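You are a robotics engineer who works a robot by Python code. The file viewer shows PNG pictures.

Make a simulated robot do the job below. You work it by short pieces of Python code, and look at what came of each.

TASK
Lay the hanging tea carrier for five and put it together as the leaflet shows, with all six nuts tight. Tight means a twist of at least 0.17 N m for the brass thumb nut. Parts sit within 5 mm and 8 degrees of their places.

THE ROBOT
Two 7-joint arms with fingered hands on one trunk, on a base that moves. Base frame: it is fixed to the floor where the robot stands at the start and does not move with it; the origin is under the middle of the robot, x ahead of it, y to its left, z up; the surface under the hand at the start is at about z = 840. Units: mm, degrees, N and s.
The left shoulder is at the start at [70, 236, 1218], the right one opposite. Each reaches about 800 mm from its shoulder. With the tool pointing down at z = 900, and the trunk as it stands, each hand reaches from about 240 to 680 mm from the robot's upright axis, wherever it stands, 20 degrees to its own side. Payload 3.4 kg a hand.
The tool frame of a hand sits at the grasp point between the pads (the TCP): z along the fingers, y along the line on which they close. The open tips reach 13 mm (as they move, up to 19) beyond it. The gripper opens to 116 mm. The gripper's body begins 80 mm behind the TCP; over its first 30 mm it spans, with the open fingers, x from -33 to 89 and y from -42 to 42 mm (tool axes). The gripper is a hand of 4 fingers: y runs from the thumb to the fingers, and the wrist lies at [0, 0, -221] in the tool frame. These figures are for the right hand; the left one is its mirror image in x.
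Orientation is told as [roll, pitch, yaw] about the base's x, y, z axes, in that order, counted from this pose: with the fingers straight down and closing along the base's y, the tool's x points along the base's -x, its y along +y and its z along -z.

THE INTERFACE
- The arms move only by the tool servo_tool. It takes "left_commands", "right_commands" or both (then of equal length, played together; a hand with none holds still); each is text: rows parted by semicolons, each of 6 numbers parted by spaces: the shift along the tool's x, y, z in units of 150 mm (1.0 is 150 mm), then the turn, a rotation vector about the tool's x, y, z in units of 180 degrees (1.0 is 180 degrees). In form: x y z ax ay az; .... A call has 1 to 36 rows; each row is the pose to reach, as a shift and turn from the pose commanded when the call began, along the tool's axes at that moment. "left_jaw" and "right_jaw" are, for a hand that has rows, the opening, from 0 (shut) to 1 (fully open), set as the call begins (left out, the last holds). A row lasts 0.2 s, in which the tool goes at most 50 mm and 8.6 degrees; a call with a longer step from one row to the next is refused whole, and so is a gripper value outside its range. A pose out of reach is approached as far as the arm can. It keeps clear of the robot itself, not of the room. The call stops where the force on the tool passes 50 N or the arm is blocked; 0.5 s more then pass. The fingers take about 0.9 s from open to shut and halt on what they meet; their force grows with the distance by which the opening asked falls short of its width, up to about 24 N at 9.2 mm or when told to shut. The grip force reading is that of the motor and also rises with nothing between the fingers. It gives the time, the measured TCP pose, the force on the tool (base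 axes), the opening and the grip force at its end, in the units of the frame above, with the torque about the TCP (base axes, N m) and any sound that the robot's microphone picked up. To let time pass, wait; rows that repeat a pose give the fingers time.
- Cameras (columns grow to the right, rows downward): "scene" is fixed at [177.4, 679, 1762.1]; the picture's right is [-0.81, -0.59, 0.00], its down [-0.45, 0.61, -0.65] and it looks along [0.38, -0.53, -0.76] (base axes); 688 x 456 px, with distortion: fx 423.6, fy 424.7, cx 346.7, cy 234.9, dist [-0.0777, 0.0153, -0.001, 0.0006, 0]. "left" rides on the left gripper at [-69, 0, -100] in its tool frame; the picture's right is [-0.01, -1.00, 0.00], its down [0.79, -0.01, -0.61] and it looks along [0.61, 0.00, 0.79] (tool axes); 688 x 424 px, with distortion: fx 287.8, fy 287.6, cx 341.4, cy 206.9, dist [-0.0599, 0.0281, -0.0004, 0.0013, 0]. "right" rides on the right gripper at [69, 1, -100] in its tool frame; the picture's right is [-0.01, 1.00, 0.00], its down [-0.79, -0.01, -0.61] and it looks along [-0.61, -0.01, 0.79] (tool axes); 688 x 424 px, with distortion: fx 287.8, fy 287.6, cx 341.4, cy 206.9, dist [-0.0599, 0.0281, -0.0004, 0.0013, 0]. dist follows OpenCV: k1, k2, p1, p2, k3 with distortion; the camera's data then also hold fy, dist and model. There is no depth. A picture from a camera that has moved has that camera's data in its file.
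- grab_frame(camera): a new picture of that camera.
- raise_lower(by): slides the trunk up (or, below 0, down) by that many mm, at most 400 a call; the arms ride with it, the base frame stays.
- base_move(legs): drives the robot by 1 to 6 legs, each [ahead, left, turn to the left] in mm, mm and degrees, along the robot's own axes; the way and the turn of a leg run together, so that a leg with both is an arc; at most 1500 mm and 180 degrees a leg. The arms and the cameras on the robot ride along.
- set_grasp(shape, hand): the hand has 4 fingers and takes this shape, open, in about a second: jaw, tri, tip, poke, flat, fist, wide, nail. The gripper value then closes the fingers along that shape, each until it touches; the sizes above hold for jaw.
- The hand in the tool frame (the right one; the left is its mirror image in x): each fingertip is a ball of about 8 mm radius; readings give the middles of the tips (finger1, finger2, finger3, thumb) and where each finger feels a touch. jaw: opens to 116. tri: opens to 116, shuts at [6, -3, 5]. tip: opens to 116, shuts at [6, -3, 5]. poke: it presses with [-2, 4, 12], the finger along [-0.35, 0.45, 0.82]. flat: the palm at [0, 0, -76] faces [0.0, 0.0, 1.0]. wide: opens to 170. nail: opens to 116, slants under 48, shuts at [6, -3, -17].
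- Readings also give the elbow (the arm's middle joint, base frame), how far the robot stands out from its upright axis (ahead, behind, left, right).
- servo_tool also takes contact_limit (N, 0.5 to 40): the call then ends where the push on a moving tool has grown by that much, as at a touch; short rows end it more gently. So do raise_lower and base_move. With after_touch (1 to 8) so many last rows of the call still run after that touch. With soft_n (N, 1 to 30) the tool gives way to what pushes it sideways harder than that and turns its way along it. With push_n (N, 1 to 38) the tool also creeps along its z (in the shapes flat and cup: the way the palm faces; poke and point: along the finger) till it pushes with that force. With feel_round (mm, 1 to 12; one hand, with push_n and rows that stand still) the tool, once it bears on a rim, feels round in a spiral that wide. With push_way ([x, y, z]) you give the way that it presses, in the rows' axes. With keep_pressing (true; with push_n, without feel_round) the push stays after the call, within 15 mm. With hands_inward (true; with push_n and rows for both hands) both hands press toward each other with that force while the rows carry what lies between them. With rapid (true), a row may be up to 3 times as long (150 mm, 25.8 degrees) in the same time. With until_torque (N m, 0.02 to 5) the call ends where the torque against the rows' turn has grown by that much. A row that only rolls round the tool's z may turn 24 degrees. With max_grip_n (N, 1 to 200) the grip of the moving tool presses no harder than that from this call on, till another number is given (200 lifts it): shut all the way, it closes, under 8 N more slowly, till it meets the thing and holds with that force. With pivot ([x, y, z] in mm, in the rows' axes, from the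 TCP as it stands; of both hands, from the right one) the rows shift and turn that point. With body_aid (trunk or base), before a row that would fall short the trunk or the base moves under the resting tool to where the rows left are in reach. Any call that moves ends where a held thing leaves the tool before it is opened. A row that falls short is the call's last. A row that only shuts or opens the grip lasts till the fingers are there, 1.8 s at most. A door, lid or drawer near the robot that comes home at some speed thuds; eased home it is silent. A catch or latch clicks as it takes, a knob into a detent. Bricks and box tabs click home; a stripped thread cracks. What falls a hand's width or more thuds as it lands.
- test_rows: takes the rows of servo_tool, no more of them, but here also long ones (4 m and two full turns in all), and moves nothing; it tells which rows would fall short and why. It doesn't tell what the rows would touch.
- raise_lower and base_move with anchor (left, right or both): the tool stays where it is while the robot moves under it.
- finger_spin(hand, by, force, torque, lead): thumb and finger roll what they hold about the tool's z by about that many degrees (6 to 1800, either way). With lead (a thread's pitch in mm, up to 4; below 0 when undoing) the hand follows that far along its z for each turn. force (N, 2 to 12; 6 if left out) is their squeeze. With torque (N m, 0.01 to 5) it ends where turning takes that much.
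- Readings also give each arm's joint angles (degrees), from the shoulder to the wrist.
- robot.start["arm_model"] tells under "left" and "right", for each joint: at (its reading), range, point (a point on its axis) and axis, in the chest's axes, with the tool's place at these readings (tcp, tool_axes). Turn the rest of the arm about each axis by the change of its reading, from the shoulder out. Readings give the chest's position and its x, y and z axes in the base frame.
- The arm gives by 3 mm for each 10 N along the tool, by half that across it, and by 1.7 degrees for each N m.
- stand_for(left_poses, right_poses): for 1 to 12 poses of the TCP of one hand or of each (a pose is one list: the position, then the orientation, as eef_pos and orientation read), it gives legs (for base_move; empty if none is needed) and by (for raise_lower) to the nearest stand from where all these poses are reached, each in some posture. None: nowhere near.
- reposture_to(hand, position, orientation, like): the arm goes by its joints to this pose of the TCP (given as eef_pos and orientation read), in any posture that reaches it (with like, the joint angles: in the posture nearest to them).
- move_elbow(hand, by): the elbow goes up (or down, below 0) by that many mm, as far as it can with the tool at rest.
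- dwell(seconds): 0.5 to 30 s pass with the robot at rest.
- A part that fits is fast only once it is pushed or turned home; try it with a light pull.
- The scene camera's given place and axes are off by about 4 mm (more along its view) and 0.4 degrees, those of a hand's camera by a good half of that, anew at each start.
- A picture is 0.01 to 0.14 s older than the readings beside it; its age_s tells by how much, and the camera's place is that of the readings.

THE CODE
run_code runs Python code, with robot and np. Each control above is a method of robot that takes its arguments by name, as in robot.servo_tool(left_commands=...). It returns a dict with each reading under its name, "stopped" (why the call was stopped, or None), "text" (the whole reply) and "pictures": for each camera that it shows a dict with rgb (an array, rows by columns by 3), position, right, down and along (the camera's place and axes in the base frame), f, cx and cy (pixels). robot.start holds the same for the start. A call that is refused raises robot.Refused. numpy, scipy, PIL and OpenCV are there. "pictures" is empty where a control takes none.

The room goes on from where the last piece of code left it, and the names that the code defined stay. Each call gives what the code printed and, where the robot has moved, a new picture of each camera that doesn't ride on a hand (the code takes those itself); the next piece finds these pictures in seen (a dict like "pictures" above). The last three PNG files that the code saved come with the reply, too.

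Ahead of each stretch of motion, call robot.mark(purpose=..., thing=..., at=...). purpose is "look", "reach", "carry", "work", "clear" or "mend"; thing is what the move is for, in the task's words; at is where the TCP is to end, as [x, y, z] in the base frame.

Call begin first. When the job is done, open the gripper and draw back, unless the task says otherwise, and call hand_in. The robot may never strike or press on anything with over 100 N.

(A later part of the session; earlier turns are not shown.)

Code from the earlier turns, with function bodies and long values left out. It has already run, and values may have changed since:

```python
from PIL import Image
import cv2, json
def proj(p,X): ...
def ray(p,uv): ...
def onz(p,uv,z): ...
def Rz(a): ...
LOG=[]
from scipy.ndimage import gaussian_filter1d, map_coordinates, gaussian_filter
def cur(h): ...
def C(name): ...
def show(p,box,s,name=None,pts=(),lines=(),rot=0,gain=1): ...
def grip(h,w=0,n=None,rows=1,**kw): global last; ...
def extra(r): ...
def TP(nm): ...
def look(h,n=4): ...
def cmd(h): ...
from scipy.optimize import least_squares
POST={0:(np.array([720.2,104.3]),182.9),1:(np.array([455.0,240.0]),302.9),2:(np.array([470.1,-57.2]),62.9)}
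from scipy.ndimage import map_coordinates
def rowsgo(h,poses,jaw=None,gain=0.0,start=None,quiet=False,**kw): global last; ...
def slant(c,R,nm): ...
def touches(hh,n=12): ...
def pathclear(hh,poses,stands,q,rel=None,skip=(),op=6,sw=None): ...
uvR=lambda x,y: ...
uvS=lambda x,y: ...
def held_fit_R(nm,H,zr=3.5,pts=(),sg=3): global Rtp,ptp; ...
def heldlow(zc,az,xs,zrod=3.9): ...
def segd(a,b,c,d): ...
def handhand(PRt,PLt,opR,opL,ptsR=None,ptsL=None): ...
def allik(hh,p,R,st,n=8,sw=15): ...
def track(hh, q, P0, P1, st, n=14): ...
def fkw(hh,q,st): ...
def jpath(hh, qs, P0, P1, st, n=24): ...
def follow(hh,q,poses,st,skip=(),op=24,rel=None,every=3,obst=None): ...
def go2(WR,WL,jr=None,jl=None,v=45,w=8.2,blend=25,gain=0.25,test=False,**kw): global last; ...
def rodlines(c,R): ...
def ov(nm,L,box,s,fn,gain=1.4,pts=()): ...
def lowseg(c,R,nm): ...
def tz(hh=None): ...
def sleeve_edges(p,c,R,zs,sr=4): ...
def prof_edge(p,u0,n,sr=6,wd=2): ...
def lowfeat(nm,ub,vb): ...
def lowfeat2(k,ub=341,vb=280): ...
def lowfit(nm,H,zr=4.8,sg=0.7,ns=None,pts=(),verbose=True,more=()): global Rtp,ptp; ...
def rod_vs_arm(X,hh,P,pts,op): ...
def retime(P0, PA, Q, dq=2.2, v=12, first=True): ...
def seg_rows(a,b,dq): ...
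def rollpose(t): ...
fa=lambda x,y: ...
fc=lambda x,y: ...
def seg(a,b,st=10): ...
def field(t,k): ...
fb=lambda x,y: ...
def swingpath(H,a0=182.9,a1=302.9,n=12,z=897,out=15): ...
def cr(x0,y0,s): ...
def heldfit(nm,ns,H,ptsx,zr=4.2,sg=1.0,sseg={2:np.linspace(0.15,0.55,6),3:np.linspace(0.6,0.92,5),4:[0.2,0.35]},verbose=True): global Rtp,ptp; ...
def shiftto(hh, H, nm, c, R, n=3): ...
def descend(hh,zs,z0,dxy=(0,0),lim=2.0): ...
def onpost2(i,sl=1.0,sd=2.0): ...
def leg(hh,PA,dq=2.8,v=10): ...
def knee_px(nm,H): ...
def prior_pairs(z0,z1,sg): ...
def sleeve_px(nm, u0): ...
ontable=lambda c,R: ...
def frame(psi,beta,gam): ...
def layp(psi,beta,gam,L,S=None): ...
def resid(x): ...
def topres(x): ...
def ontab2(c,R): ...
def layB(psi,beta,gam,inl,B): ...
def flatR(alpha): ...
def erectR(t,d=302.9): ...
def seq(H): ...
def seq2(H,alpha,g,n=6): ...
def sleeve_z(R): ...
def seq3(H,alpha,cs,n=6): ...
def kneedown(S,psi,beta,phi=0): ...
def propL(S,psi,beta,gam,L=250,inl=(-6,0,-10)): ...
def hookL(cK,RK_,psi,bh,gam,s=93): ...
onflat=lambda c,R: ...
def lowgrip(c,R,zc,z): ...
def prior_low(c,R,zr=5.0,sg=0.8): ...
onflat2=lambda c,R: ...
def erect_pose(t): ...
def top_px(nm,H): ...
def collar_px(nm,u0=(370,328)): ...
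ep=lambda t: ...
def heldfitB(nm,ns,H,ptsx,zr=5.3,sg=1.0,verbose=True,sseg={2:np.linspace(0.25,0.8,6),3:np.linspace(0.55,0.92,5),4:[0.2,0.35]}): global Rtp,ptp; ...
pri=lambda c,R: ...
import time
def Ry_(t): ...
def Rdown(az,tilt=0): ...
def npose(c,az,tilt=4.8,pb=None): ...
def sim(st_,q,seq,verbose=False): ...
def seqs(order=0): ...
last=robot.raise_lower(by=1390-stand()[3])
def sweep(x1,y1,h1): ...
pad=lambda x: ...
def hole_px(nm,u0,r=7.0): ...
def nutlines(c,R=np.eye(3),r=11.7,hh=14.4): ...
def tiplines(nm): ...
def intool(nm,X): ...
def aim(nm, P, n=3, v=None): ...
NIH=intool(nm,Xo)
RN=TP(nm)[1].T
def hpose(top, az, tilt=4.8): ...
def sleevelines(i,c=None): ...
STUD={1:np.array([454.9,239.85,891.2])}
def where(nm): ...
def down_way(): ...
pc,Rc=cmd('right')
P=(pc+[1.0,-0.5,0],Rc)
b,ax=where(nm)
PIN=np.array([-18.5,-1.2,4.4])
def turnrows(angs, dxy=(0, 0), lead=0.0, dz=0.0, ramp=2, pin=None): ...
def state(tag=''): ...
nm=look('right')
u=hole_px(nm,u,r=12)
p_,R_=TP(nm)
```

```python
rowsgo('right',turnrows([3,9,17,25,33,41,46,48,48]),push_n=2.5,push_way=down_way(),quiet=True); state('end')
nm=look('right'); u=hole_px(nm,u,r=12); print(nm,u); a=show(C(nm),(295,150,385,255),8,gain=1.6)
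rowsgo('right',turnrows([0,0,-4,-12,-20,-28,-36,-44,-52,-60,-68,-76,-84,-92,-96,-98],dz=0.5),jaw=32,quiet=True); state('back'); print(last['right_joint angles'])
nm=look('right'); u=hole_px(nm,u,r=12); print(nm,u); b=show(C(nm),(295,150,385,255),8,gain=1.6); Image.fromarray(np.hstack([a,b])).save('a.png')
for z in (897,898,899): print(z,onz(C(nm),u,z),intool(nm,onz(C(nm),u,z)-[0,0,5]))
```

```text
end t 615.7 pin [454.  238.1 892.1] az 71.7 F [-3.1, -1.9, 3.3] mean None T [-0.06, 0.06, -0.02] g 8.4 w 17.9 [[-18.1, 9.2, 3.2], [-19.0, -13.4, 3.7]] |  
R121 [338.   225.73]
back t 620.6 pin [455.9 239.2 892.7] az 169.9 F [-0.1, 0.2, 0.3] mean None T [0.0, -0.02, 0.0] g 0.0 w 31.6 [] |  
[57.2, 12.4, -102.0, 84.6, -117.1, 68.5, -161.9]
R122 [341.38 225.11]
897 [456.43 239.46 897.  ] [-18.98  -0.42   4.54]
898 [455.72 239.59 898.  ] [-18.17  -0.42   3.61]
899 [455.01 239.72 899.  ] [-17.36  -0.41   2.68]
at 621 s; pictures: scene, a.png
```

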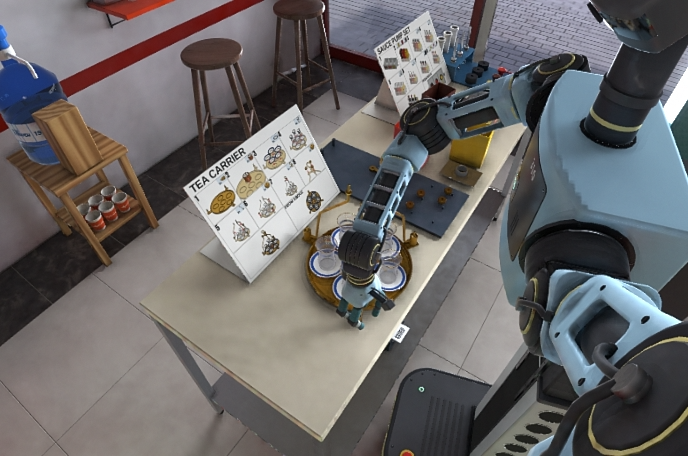

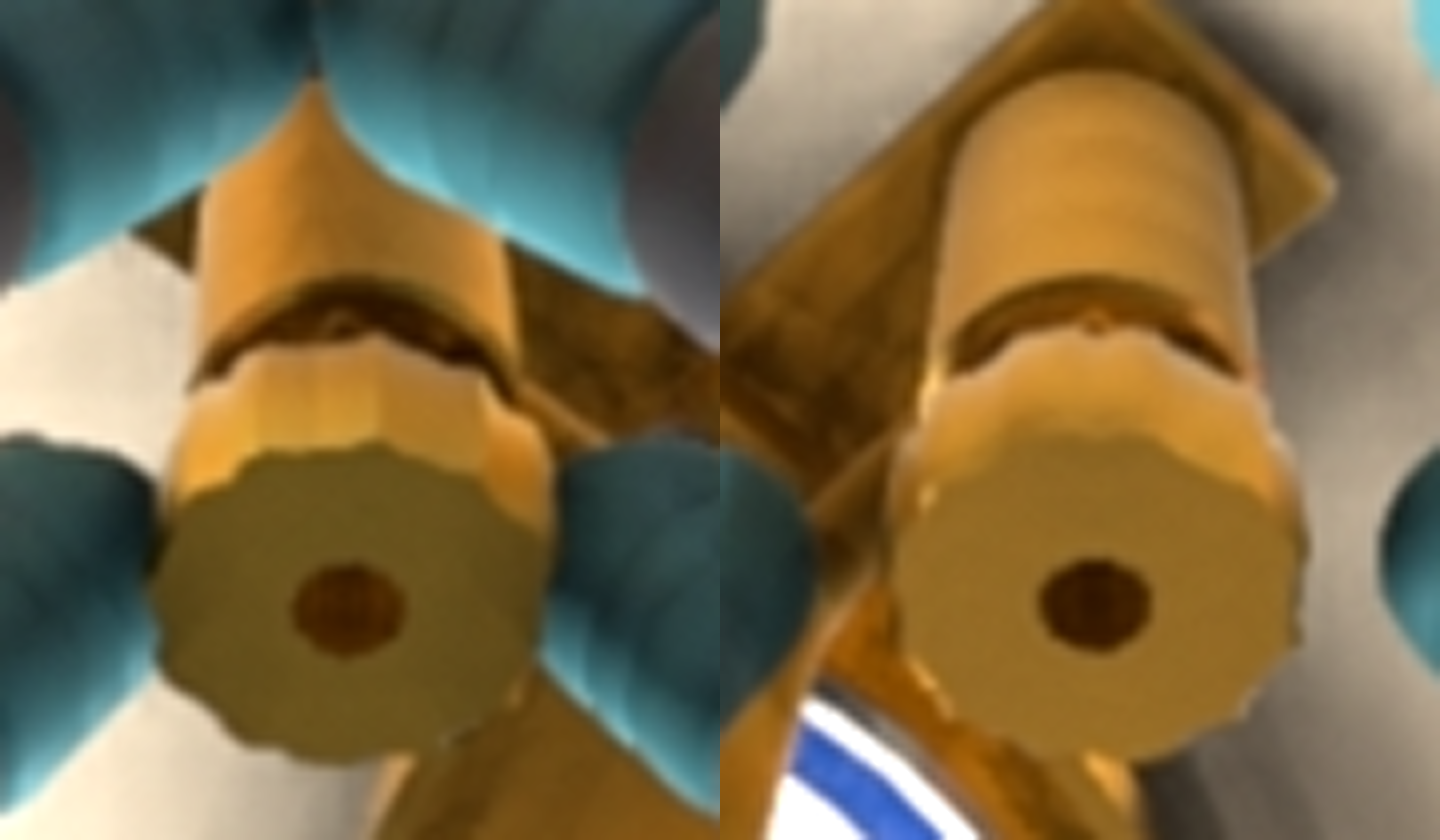

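```python
def pin_torque():
    p,R=cur('right'); F=np.array(last.get('right_mean force') or last['right_ft_force']); T=np.array(last['right_wrist_torque']); return (T+np.cross(-R@PIN/1000,F))[2]
def prof(A,step):
    # eased angles up to A
    n=1
    while True:
        k=np.arange(n); w=np.minimum(1,np.minimum(0.5*(k+1),0.45+0.55*(n-1-k)))
        if w.sum()*step>=abs(A): break
        n+=1
    return list(np.cumsum(w)/w.sum()*A)
def rim_px(nm,u,lo=-50,hi=-28):
    # row of the strongest bright-to-dark edge above the hole (the sleeve's top rim)
    im=C(nm).get('flt',C(nm)['rgb']).astype(float).sum(2); vs=np.arange(lo,hi,0.1)
    P=np.mean([map_coordinates(im,[u[1]+vs+0.022*dx*dx,np.full_like(vs,u[0]+dx)],order=3) for dx in (-6,-3,0,3,6)],0); g=gaussian_filter1d(P,5,order=1); return vs[g.argmin()]
U=u.copy(); STR=[]
def stroke(A=98,n=8,w=14,wo=31,push=None,dxy=(0,0),drift=(0,0),lead=1.0,back=True,dzb=0.0,**kw):
    global U,nm
    rows=turnrows([0,0]+prof(A,8.3),dxy=dxy,lead=0 if push else lead)
    rows=[(p+np.array([*drift,0])*max(0,k-1)/(len(rows)-2),R) for k,(p,R) in enumerate(rows)]; rows+=rows[-1:]
    if push: kw.update(push_n=push,push_way=down_way())
    a0=state_az(); rowsgo('right',rows,jaw=w,max_grip_n=n,quiet=True,**kw); c,a1=state('turn'); print('     torque about nut',round(pin_torque(),3))
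    nm=look('right',2); u1=hole_px(nm,U,r=12); STR.append(nm)
    if not back: return
    goback((a0-a1)%360,wo,-np.array(drift)*((a0-a1)%360)/A,dzb); print('     hole in grip',u1,'free',U,'rim',round(rim_px(nm,U),1))
def state_az(): R=cur('right')[1]; return np.degrees(np.arctan2(R[1,0],R[0,0]))%360
def goback(A,wo=31,dxy=(0,0),dz=0.0):
    global U,nm
    rows=turnrows([0]+prof(-A,16),dxy=dxy,dz=dz,ramp=6); rowsgo('right',rows,jaw=wo,rapid=True,quiet=True); state('back')
    nm=look('right',2); U=hole_px(nm,U,r=12); STR.append(nm)
print('rim',rim_px(nm,U))
stroke(push=2.0,drift=(-0.6,-0.4))
stroke(drift=(-0.6,-0.4))
Image.fromarray(np.hstack([show(C(k),(295,150,385,255),4,gain=1.6) for k in STR[-4:]])).save('a.png')
```

```text
rim -41.299999999999876
turn t 629.0 pin [454.4 239.2 890.5] az 71.6 F [-3.2, 0.7, -0.1] mean None T [-0.02, 0.07, -0.05] g 8.1 w 18.4 [[-17.6, 9.9, 3.4], [-18.9, -12.7, 4.6]] |  
     torque about nut 0.008
back t 632.4 pin [454.9 238.7 889. ] az 170.2 F [0.2, 0.6, -0.3] mean None T [0.03, 0.03, 0.0] g 0.0 w 31.2 [] |  
     hole in grip [338.58 226.52] free [341.15 229.03] rim -42.4
turn t 636.7 pin [455.6 238.9 888.9] az 72.1 F [-1.9, 0.1, -2.2] mean None T [0.01, -0.01, -0.01] g 8.6 w 17.2 [[-17.8, 10.2, 4.0], [-18.5, -13.3, 4.8]] |  
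     torque about nut 0.023
back t 639.8 pin [457.  238.8 890.4] az 170.4 F [0.0, -0.3, -0.9] mean None T [0.03, 0.01, -0.01] g 0.0 w 31.4 [] |  
     hole in grip [336.75 228.57] free [340.98 227.26] rim -42.0
at 640 s; pictures: scene, a.png
```

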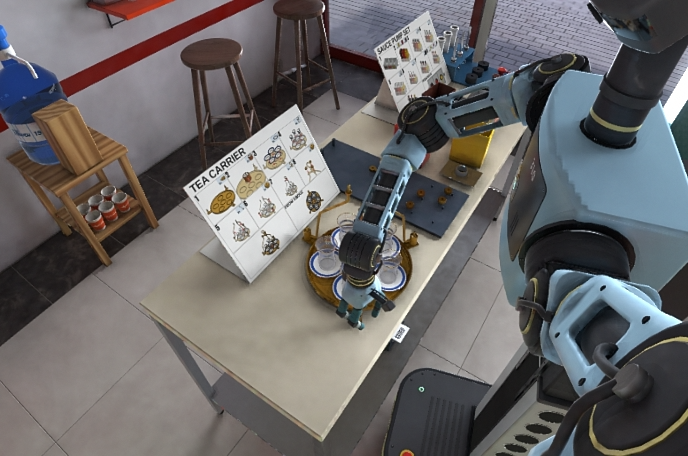

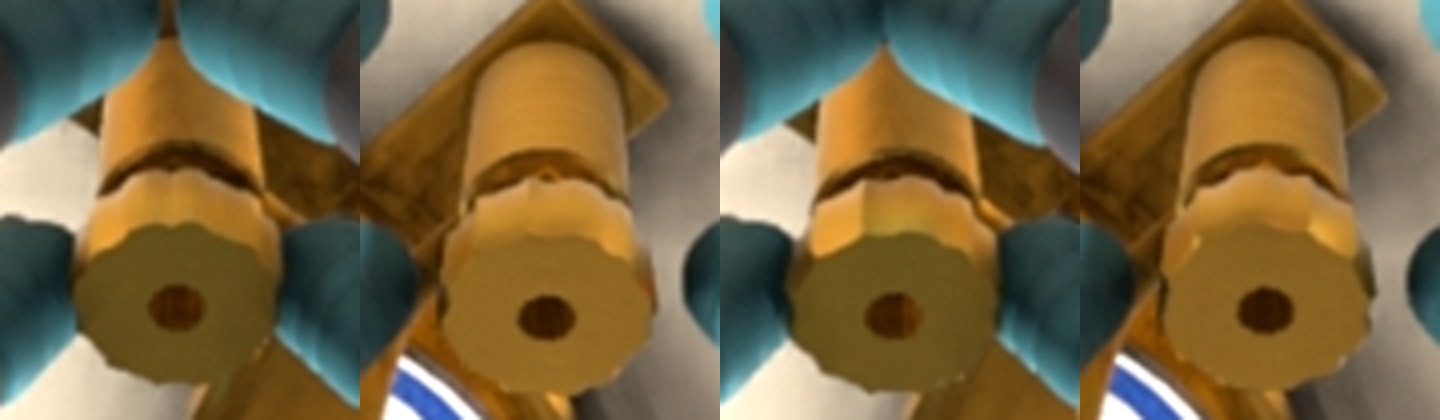

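```python
def nut_h(nm,u,zr=879.5,rr=10.5):
    p=C(nm); d=rim_px(nm,u); Xr=onz(p,u+[0,d],zr); hd=Xr[:2]-p['position'][:2]; D_=np.linalg.norm(hd)+rr; r_=ray(p,u)[0]
    X=p['position']+r_*D_/np.linalg.norm(r_[:2]); return X
for k in ['R119','R120','R121','R122']+STR:
    uu=hole_px(k,(340,226),r=12); X=nut_h(k,uu); print(k,uu,X.round(2),'pinch in tool',intool(k,X-[0,0,5]).round(1))
```

```text
R119 [340.4  225.41] [454.37 239.96 899.35] pinch in tool [-17.5  -0.9   2.6]
R120 [339.29 224.96] [454.61 240.15 899.3 ] pinch in tool [-17.2  -1.3   2.6]
R121 [338.   225.73] [454.71 239.37 899.5 ] pinch in tool [-17.1  -1.9   2. ]
R122 [341.38 225.11] [454.8  239.76 899.3 ] pinch in tool [-17.1  -0.4   2.4]
R123 [338.58 226.52] [455.77 240.93 899.03] pinch in tool [-16.3  -1.6   0.6]
R124 [341.15 229.03] [453.36 240.6  898.8 ] pinch in tool [-16.4  -0.5  -1. ]
R125 [336.75 228.57] [455.08 238.91 896.87] pinch in tool [-18.1  -2.5   1.2]
R126 [340.98 227.26] [455.97 240.18 898.95] pinch in tool [-16.5  -0.6   0.3]
at 640 s; pictures: none, as the robot has not moved
```

```python
def centre_err(nm,u,zr=879.5,rr=10.5):
    X=nut_h(nm,u,zr,rr); e=intool(nm,X-[0,0,5])-PIN; return X,TP(nm)[1]@e
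X,e=centre_err(nm,U); print(X,e)
pc,Rc=cmd('right'); rowsgo('right',[(pc+e*0.9,Rc)]*2,quiet=True); state('moved')
nm=look('right',2); U=hole_px(nm,U-[0,4],r=12); X,e=centre_err(nm,U); print(U,X,e)
HIST=[]
def strokes(N,A=98,drift=(-0.6,-0.4),zr=879.5,rr=10.5,tq=0.07,n=8):
    global U,nm,X,e
    for k in range(N):
        rows=turnrows([0,0]+prof(A,8.3),lead=1.0)
        rows=[(p+np.array([*drift,0])*max(0,j-1)/(len(rows)-2),R) for j,(p,R) in enumerate(rows)]; rows+=rows[-1:]*2
        rowsgo('right',rows,jaw=14,max_grip_n=n,quiet=True); T=pin_torque(); F=np.array(last.get('right_mean force') or last['right_ft_force']); tch=[t for t in (last.get('right_touch') or []) if t is not None]; stp=last['stopped']; snd=last.get('sound')
        n1=look('right',2); STR.append(n1)
        if stp or len(tch)<2: state('stopped'); return
        cor=np.clip(0.5*e,-1,1)
        rows=turnrows([0]+prof(-A,16),dxy=-np.array(drift)+cor[:2],dz=cor[2],ramp=6); rowsgo('right',rows,jaw=31,rapid=True,quiet=True)
        nm=look('right',2); STR.append(nm); U=hole_px(nm,U,r=12); X,e=centre_err(nm,U,zr,rr); HIST.append((X,T))
        print('t',last['time'],'F',F.round(1),'torque',round(T,3),'touch',tch,'| nut',X.round(1),'err',e.round(1),'az',round(state_az(),1),snd or '',last['stopped'] or '')
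        if T>tq or np.linalg.norm(F[:2])>6 or np.linalg.norm(e)>3.5 or last['stopped']: print('halt'); return
strokes(6)
Image.fromarray(np.hstack([show(C(k),(295,150,385,255),4,gain=1.6) for k in STR[-4:]])).save('a.png')
```

```text
[455.97 240.18 898.95] [-1.52  0.86  4.2 ]
moved t 640.3 pin [455.9 239.6 892.1] az 170.3 F [0.2, 1.5, 0.2] mean None T [-0.03, -0.01, 0.0] g 0.0 w 31.4 [] |  
[341.2  223.97] [454.77 240.65 898.73] [-1.11  0.91  1.2 ]
t 648.2 F [-2.2  0.8  2.2] torque -0.007 touch [[-19.1, 10.8, 4.9], [-19.1, -12.0, 5.2]] | nut [455.  240.2 898.6] err [-0.5 -0.2  0. ] az 170.6  
t 655.8 F [-1.4 -0.  -1. ] torque -0.006 touch [[-17.9, 12.3, 3.6], [-18.7, -11.8, 4.3]] | nut [454.2 240.3 898.2] err [ 1.5  0.3 -0. ] az 170.4  
t 663.3 F [1.7 2.7 1.5] torque 0.038 touch [[-17.8, 11.2, 4.2], [-18.9, -10.6, 4.2]] | nut [455.5 240.1 898.1] err [-0.4 -0.3  0.3] az 170.5  
t 674.8 F [ 0.4  0.2 -0.8] torque 0.005 touch [[-18.0, 10.8, 3.8], [-19.0, -11.6, 4.2]] | nut [455.1 240.4 897.8] err [1.  0.8 0.9] az 170.4  
t 682.4 F [-0.8  1.  -2. ] torque 0.001 touch [[-18.8, 10.7, 5.3], [-18.6, -12.0, 5.6]] | nut [454.8 239.7 897.6] err [ 0.1  1.  -1.2] az 170.4  
t 690.1 F [-1.7 -0.9  0.3] torque 0.023 touch [[-18.1, 11.4, 4.9], [-19.2, -12.2, 4.3]] | nut [454.9 239.9 897.2] err [-0.8 -0.3  0.9] az 170.3
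at 690 s; pictures: scene, a.png
```

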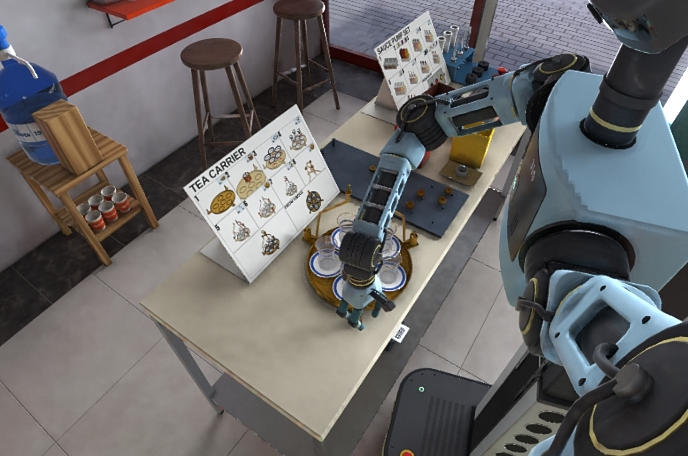

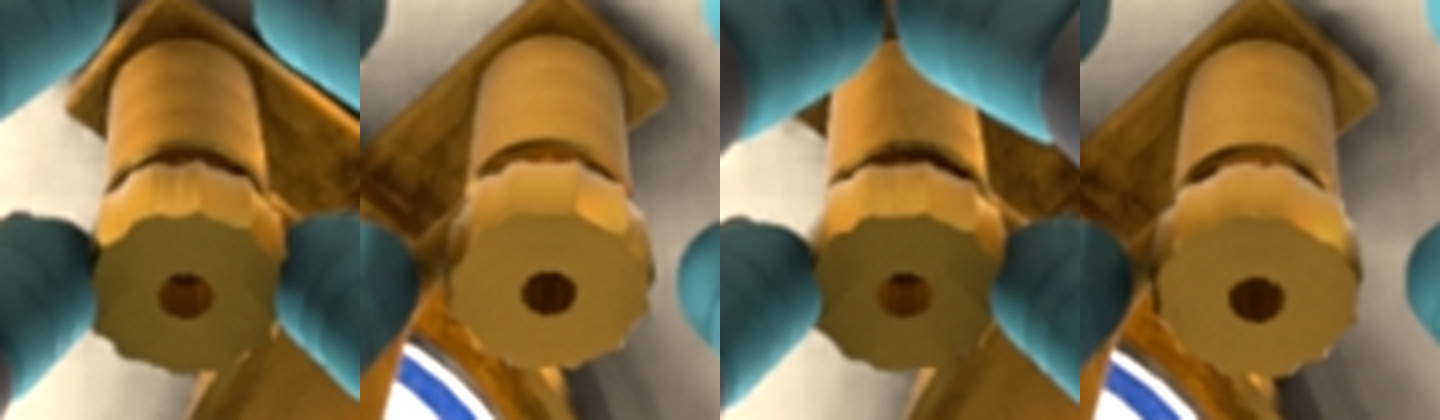

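```python
t0=time.time(); strokes(10); print(time.time()-t0)
Image.fromarray(np.hstack([show(C(k),(295,150,385,255),4,gain=1.6) for k in STR[-4:]])).save('a.png')
```

```text
t 697.3 F [-3.2 -1.2 -0.5] torque 0.035 touch [[-19.1, 10.9, 5.3], [-19.1, -12.3, 5.3]] | nut [454.5 240.  897.2] err [ 0.8 -0.5  0.4] az 170.4  
t 704.6 F [ 1.6  2.3 -1.5] torque -0.022 touch [[-17.1, 11.2, 3.9], [-18.6, -12.2, 4.3]] | nut [453.  240.5 896.6] err [-0.8 -0.7  1.1] az 170.5  
t 711.8 F [-0.   1.2 -2.1] torque 0.039 touch [[-17.2, 11.0, 4.6], [-19.2, -12.0, 5.4]] | nut [454.2 240.9 896.4] err [0.7 0.5 0.4] az 170.4  
t 719.7 F [ 0.8  2.4 -2.2] torque 0.003 touch [[-17.8, 10.7, 4.5], [-18.1, -11.4, 4.3]] | nut [454.6 241.1 896.3] err [ 0.2  0.3 -2.1] az 170.4  
t 726.9 F [1.4 1.4 1.2] torque 0.056 touch [[-17.5, 12.3, 4.1], [-19.2, -11.7, 4.2]] | nut [454.5 239.8 896.2] err [-0.6  0.8  0.4] az 170.5  
t 738.3 F [-0.2  0.2 -1.6] torque 0.054 touch [[-17.3, 11.3, 4.0], [-18.7, -12.3, 3.8]] | nut [453.9 240.6 896.1] err [-0.  -0.6 -0.7] az 170.5  
t 745.6 F [2.3 1.  1.1] torque 0.117 touch [[-18.7, 12.0, 4.1], [-19.7, -11.4, 3.4]] | nut [453.4 240.1 896.1] err [ 1.3 -0.5  1.8] az 170.5  
halt
111.89442992210388
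at 746 s; pictures: scene, a.png
```

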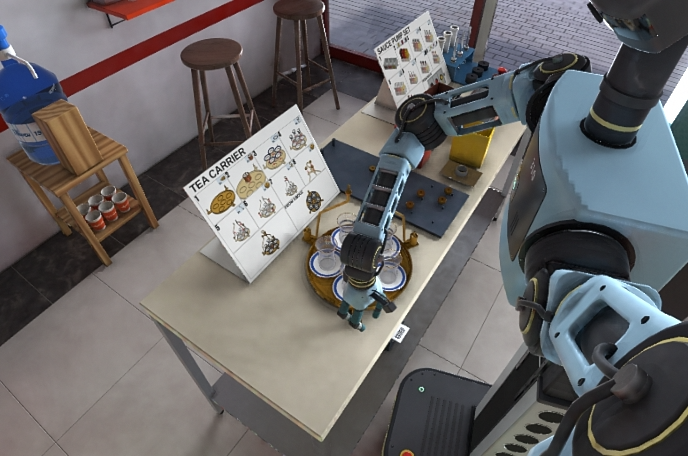

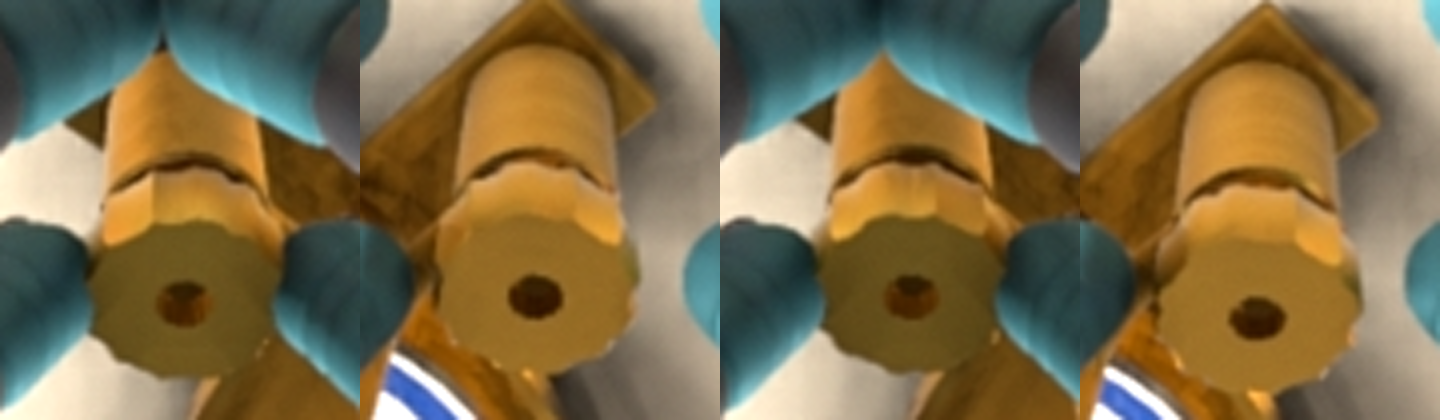

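```python
def lobes(nm,u,z):
    # brightness/edge profile round the nut's outline, in base-frame azimuth; phase of the 12 flutes
    p=C(nm); c=onz(p,u,z); im=p.get('flt',p['rgb']).astype(float); th=np.radians(np.arange(0,360,2.)); rr=np.arange(8,14.01,0.1)
    P=c+np.stack([rr[None]*np.cos(th)[:,None],rr[None]*np.sin(th)[:,None],np.zeros((len(th),len(rr)))],-1); uv=proj(p,P.reshape(-1,3))
    return np.stack([map_coordinates(im[...,k],[uv[:,1],uv[:,0]],order=3) for k in range(3)],-1).reshape(len(th),len(rr),3)
L_=[]
for k in STR[-15::2]:
    uu=hole_px(k,(340,225),r=12); L_.append(np.clip(lobes(k,uu,896.3)*1.6,0,255).transpose(1,0,2))
Image.fromarray(cv2.resize(np.vstack(L_).astype(np.uint8),None,fx=8,fy=2,interpolation=cv2.INTER_CUBIC)).save('a.png')
show(C(nm),(300,150,385,260),11,'b.png',gain=1.9);
```

```text
at 746 s; pictures: a.png, b.png
```

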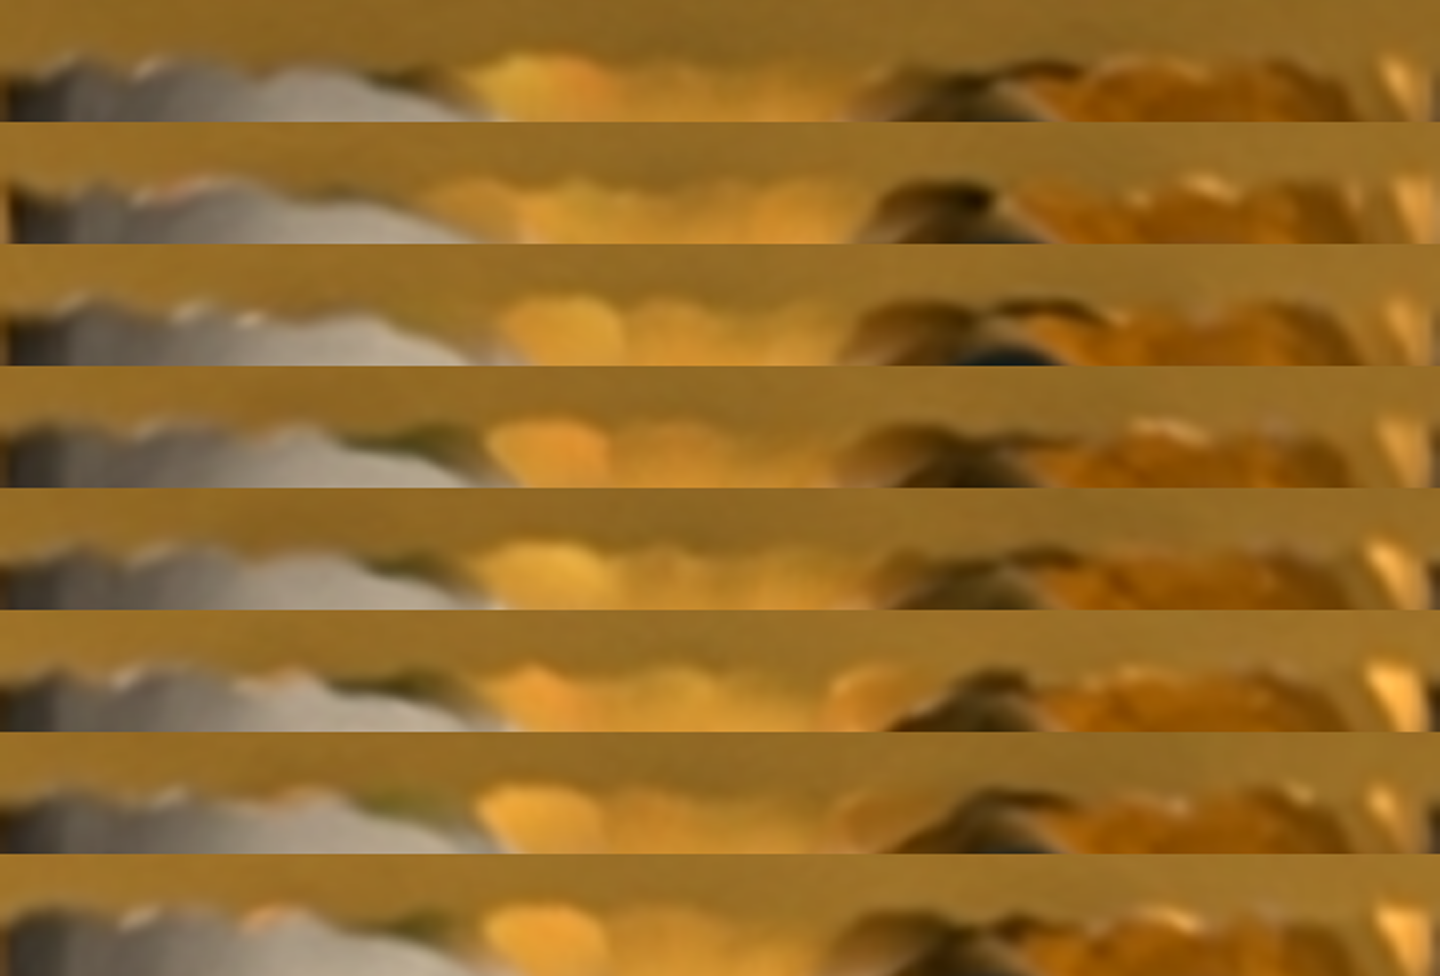

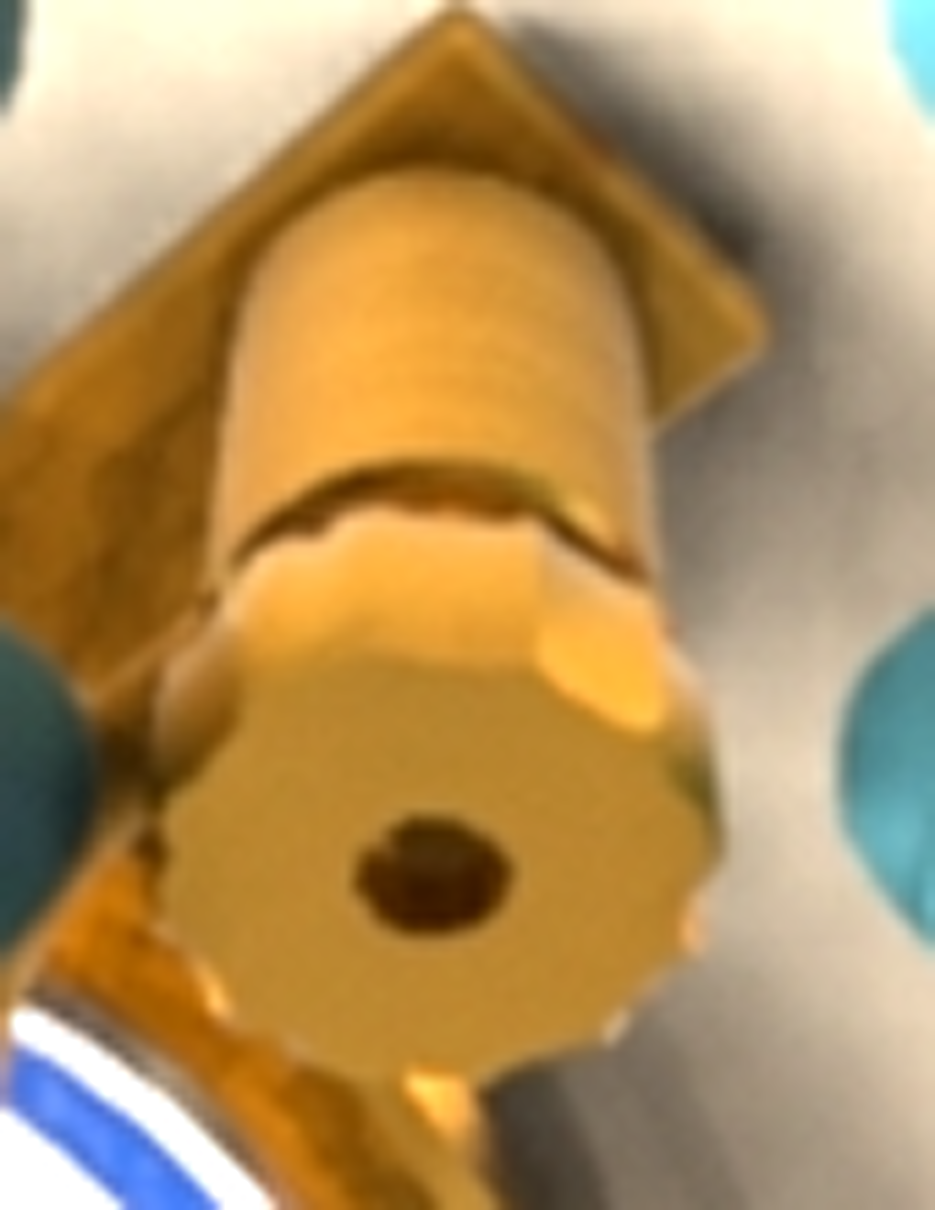

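```python
hole_dark=hole_px
def hole_px(nm,u0,r=12,full=False):
    u=hole_dark(nm,u0,r); p=C(nm); im=p.get('flt',p['rgb']).astype(float)[...,0]; th=np.radians(np.arange(-15,196,10.)); rr=np.arange(3,10.5,0.1)
    for it in range(2):
        E=[]
        for t in th:
            v=map_coordinates(im,[u[1]+rr*np.sin(t)*0.85,u[0]+rr*np.cos(t)],order=3); g=gaussian_filter1d(v,4,order=1); k=g.argmax(); E.append(u+rr[k]*np.array([np.cos(t),0.85*np.sin(t)]))
        E=np.array(E); s=least_squares(lambda x:np.hypot(E[:,0]-x[0],(E[:,1]-x[1])/0.84)-(x[2] if full else 6.9),[*u,6.9],loss='soft_l1',f_scale=0.2); u=s.x[:2]
    return (u.round(2),s.x[2]) if full else u.round(2)
from scipy.optimize import least_squares
print([hole_px(k,(340,225),full=True) for k in ('R114','R115','R117','R122','R126')])
for k in ['R122']+STR[1::2]:
    uu=hole_px(k,(340,226),r=12); X=nut_h(k,uu); print(k,uu,X.round(2))
```

```text
[(array([340.15, 223.44]), np.float64(6.828066562495027)), (array([340.12, 223.42]), np.float64(6.906648326384198)), (array([339.97, 223.11]), np.float64(6.928395937251603)), (array([341.44, 224.94]), np.float64(7.021906460427867)), (array([340.98, 227.22]), np.float64(6.957928740494797))]
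R122 [341.44 225.07] [454.78 239.79 899.3 ]
R124 [341.27 228.9 ] [453.36 240.65 898.72]
R126 [340.99 227.27] [455.93 240.19 899.02]
R129 [338.91 223.54] [454.97 240.16 898.34]
R131 [341.07 226.85] [454.21 240.36 897.97]
R133 [338.97 224.3 ] [455.5  240.13 897.93]
R135 [341.81 227.04] [455.09 240.41 897.64]
R137 [341.7  222.53] [454.86 239.67 897.29]
R139 [338.67 224.26] [454.93 239.88 897.06]
R141 [338.7  226.38] [454.5  240.02 896.94]
R143 [337.83 224.73] [452.95 240.45 896.44]
R145 [340.87 226.06] [454.21 240.87 896.2 ]
R147 [340.28 221.91] [454.62 241.08 895.98]
R149 [341.1  223.56] [454.54 239.77 895.93]
R151 [338.42 223.51] [453.92 240.62 895.77]
R153 [338.92 228.82] [453.42 240.09 895.67]
at 746 s; pictures: none, as the robot has not moved
```

```python
def torque_mean(n=2):
    global last
    Ts=[pin_torque()]
    for k in range(n):
        last=robot.dwell(seconds=0.5); LOG.append(last['text']); Ts.append(pin_torque())
    return np.array(Ts)
def strokes(N,A=98,drift=(-0.6,-0.4),zr=879.5,rr=10.5,tq=0.09,n=8,meas=None):
    global U,nm,X,e
    for k in range(N):
        rows=turnrows([0,0]+prof(A,8.3),lead=1.0)
        rows=[(p+np.array([*drift,0])*max(0,j-1)/(len(rows)-2),R) for j,(p,R) in enumerate(rows)]; rows+=rows[-1:]*2
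        rowsgo('right',rows,jaw=14,max_grip_n=n,quiet=True); T=pin_torque(); stp=last['stopped']; snd=last.get('sound')
        if T>0.07: Ts=torque_mean(2); print('   torques',Ts.round(3)); T=Ts.mean()
        F=np.array(last.get('right_mean force') or last['right_ft_force']); tch=[t for t in (last.get('right_touch') or []) if t is not None]
        n1=look('right',2); STR.append(n1)
        if stp or len(tch)<2: state('stopped'); return
        cor=np.clip(0.4*e,-1,1)
        rows=turnrows([0]+prof(-A,16),dxy=-np.array(drift)+cor[:2],dz=cor[2],ramp=6); rowsgo('right',rows,jaw=31,rapid=True,quiet=True)
        nm=look('right',2); STR.append(nm); U=hole_px(nm,U,r=12); X,e=(meas or (lambda a,b:centre_err(a,b,zr,rr)))(nm,U); HIST.append((X,T))
        print('t',last['time'],'F',F.round(1),'torque',round(T,3),'touch',tch,'| nut',X.round(2),'err',e.round(1),'az',round(state_az(),1),snd or '',last['stopped'] or '')
        if T>tq or np.linalg.norm(F[:2])>6 or np.linalg.norm(e)>3.5 or last['stopped']: print('halt'); return
U=hole_px(nm,U); X,e=centre_err(nm,U); print(e)
strokes(3)
Image.fromarray(np.hstack([show(C(k),(295,150,385,255),4,gain=1.6) for k in STR[-4:]])).save('a.png')
```

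```text
[ 1.29 -0.58  1.36]
   torques [0.11 0.11 0.12]
t 758.0 F [-0.6 -3.3 -1. ] torque 0.114 touch [[-18.0, 13.1, 3.7], [-17.2, -12.8, 4.2]] | nut [454.96 240.11 895.89] err [-1.7  0.9  0.4] az 170.3  
halt
at 758 s; pictures: scene, a.png
```

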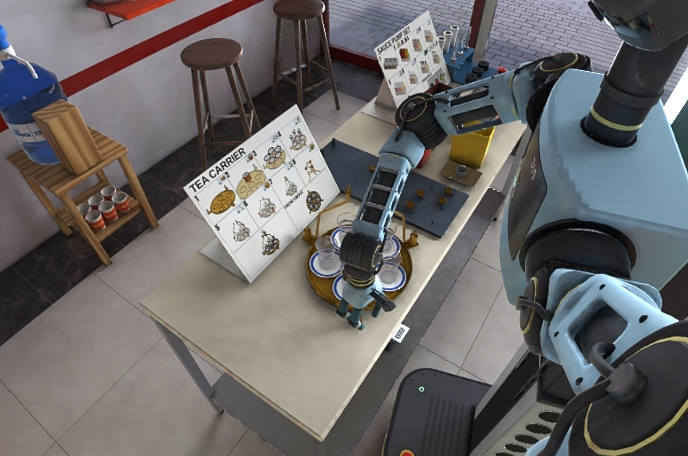

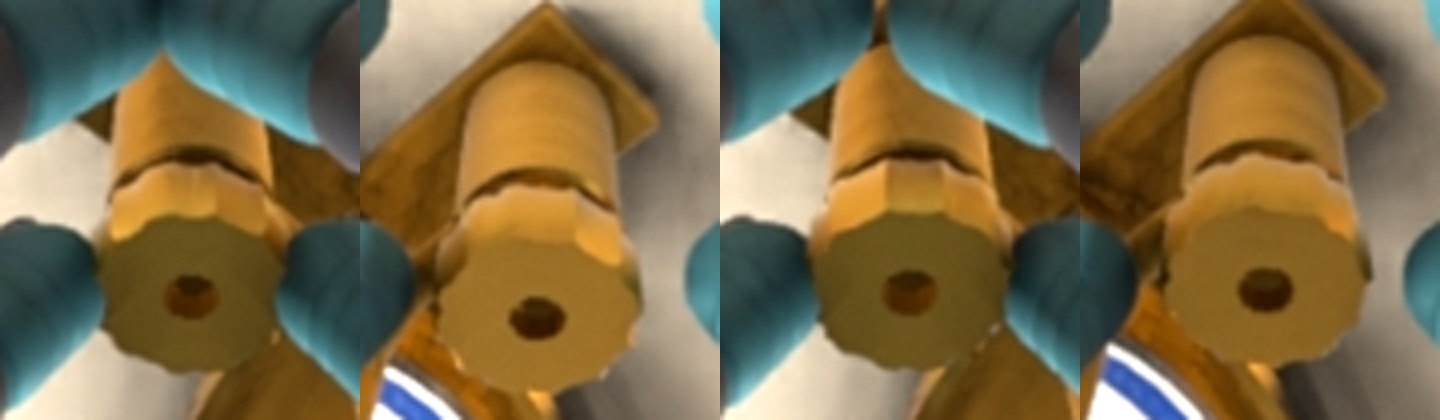

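```python
pc,Rc=cmd('right'); rowsgo('right',[(pc+e*0.8,Rc)]*2,quiet=True); state('moved')
nm=look('right',2); U=hole_px(nm,U); X,e=centre_err(nm,U); print(U,X,e); n0=nm
grip('right',5,n=20,rows=4); state('gripped'); print('torque',pin_torque())
rows=turnrows(prof(60,3.5),lead=1.0); rows=[(p+np.array([-0.4,-0.3,0])*j/len(rows),R) for j,(p,R) in enumerate(rows)]
rowsgo('right',rows,until_torque=0.24,quiet=True); state('tight'); print(torque_mean(2).round(3)); extra(last)
nm=look('right',2)
Image.fromarray(np.hstack([show(C(k),(295,150,385,255),8,gain=1.6) for k in (n0,nm)])).save('a.png')
```

```text
moved t 758.6 pin [453.6 240.1 890.3] az 170.3 F [-0.7, 0.6, 1.0] mean None T [-0.02, -0.05, -0.04] g 0.0 w 30.3 [] |  
[340.81 225.11] [453.19 240.35 895.74] [-0.04  0.55  0.51]
t 764.3 stopped None base [116.2, 116.5, 18.6] chest z 1390.9
right [435.6, 243.3, 896.2] [-0.2, 4.2, -9.4] F [0.2, -2.2, -1.5] T [0.0, 0.0, 0.03] w 17.4 g 20.1 q [61.3, 10.5, -108.0, 84.3, -114.1, 65.0, -159.4]
  >> stops so far: 1
  tips [[18.6, 3.6, -1.8], [-19.3, 17.3, 4.7], [-19.6, -16.8, 3.7], [18.8, -7.9, 0.0]] {'right_touch': [None, [-19.4, 12.4, 4.4], [-17.8, -11.7, 3.9], None]}
gripped t 764.3 pin [453.3 239.1 890.5] az 170.6 F [0.2, -2.2, -1.5] mean [0.41, -2.17, -1.34] T [0.0, 0.0, 0.03] g 20.1 w 17.4 [[-19.4, 12.4, 4.4], [-17.8, -11.7, 3.9]] |  
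torque 0.0666740621578173
tight t 767.4 pin [451.6 243.3 890.3] az 138.5 F [-1.1, 1.8, -3.0] mean None T [0.06, 0.04, 0.19] g 19.8 w 17.6 [[-22.1, 11.9, 3.1], [-18.9, -10.3, 3.4]] | stopped in row 11 (right hand): the torque grew by the amount asked; the commanded pose is now the measured one 
[0.18 0.1  0.12]
  >> stops so far: 1
at 770 s; pictures: scene, a.png
```

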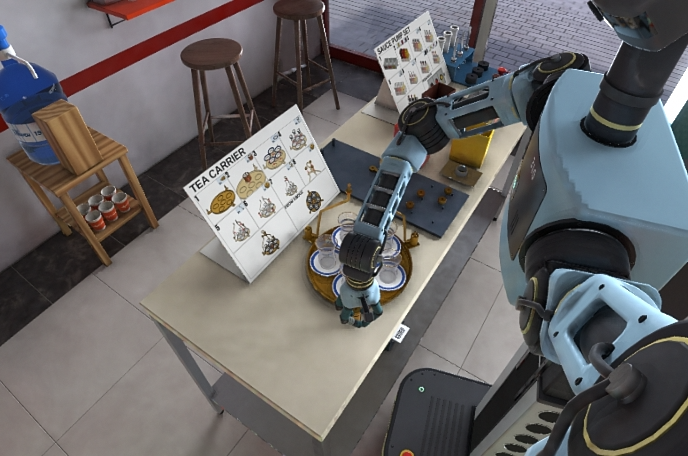

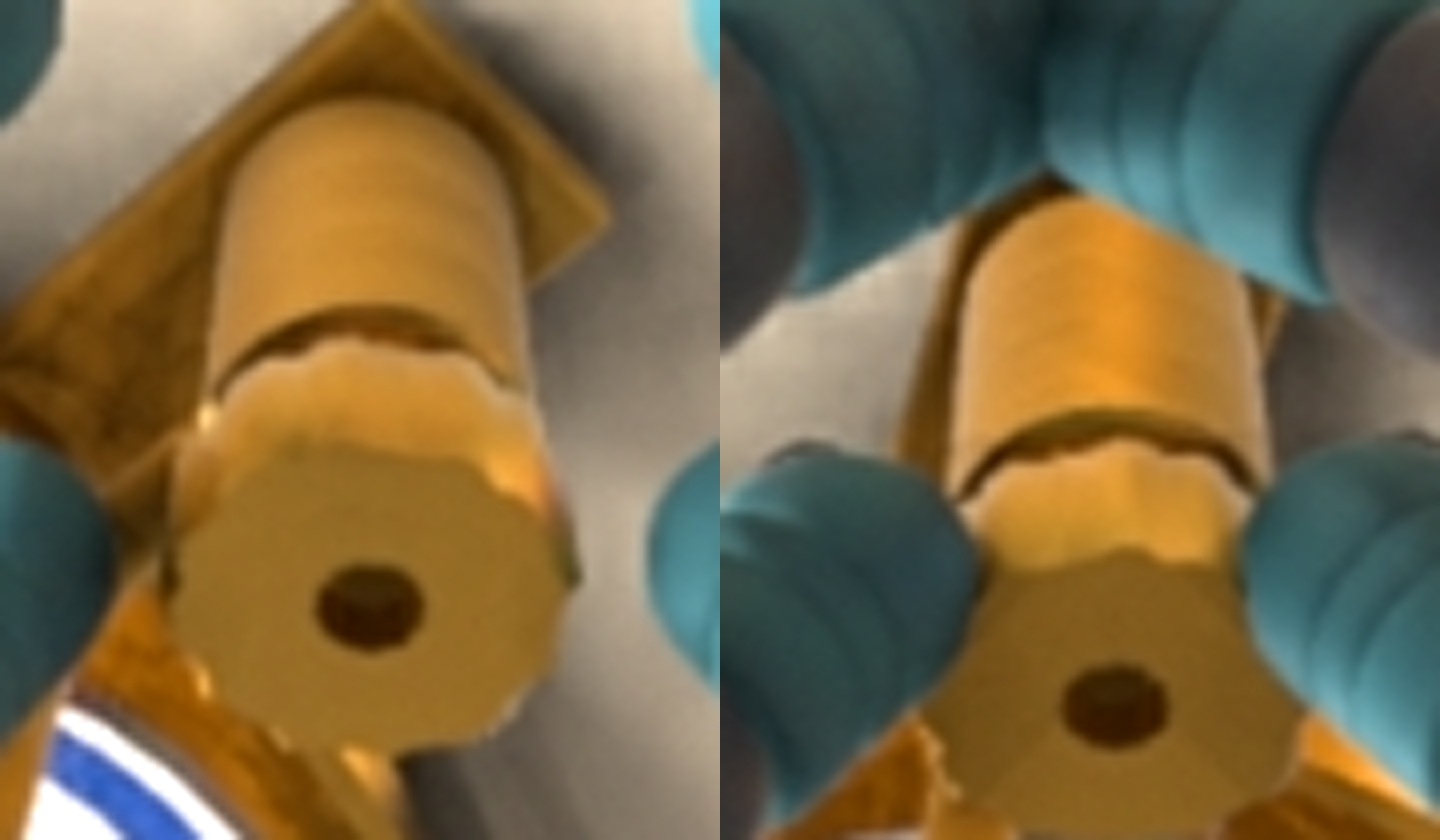

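```python
for t in LOG[-3:]: print([l for l in t.split('\n') if l.startswith(('right_touch','right_fingertips','right_ft','right_mean','right_wrist','right_eef','right_grip','right_finger_f','right_ori'))])
u=hole_px(nm,(344,238)); X=nut_h(nm,u); print(u,X,intool(nm,X-[0,0,5]))
ns=look('scene')
a=show(C('S78'),(295,215,425,335),6,gain=1.3); b=show(C(ns),(295,215,425,335),6,gain=1.3); Image.fromarray(np.hstack([a,b])).save('a.png')
show(C(nm),(200,100,480,300),5,'b.png',gain=1.4);
```

```text
['right_eef_pos: [438.9, 256.2, 896.2]', 'right_orientation: [0.1, 4.8, -41.5]', 'right_ft_force: [-1.1, 1.8, -3.0]', 'right_wrist_torque: [0.06, 0.04, 0.19]', 'right_grip_width: 17.6', 'right_finger_force: 19.8', 'right_fingertips: [[18.6, 3.6, -1.8], [-19.1, 16.0, 3.7], [-19.3, -15.5, 2.5], [18.8, -7.9, 0.0]]', 'right_touch: [-, [-22.1, 11.9, 3.1], [-18.9, -10.3, 3.4], -]']
['right_eef_pos: [439.0, 256.3, 896.2]', 'right_orientation: [0.0, 4.7, -41.6]', 'right_ft_force: [-0.3, 0.8, -1.8]', 'right_mean force: [-0.03, 1.48, -1.57]', 'right_wrist_torque: [0.0, 0.02, 0.12]', 'right_grip_width: 17.6', 'right_finger_force: 20.2', 'right_fingertips: [[18.6, 3.6, -1.8], [-19.1, 16.0, 3.7], [-19.3, -15.5, 2.5], [18.8, -7.9, 0.0]]', 'right_touch: [-, [-22.3, 12.2, 3.2], [-20.1, -9.8, 2.7], -]']
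['right_eef_pos: [439.0, 256.3, 896.2]', 'right_orientation: [0.0, 4.7, -41.6]', 'right_ft_force: [0.8, 0.8, -1.9]', 'right_mean force: [0.26, 0.14, -2.21]', 'right_wrist_torque: [0.08, 0.05, 0.12]', 'right_grip_width: 17.6', 'right_finger_force: 19.5', 'right_fingertips: [[18.6, 3.6, -1.8], [-19.1, 16.0, 3.7], [-19.3, -15.5, 2.5], [18.8, -7.9, 0.0]]', 'right_touch: [-, [-21.8, 12.3, 3.6], [-19.9, -10.2, 2.6], -]']
[343.95 237.35] [458.49 240.11 895.72] [-25.6    0.71   3.42]
at 772 s; pictures: a.png, b.png
```

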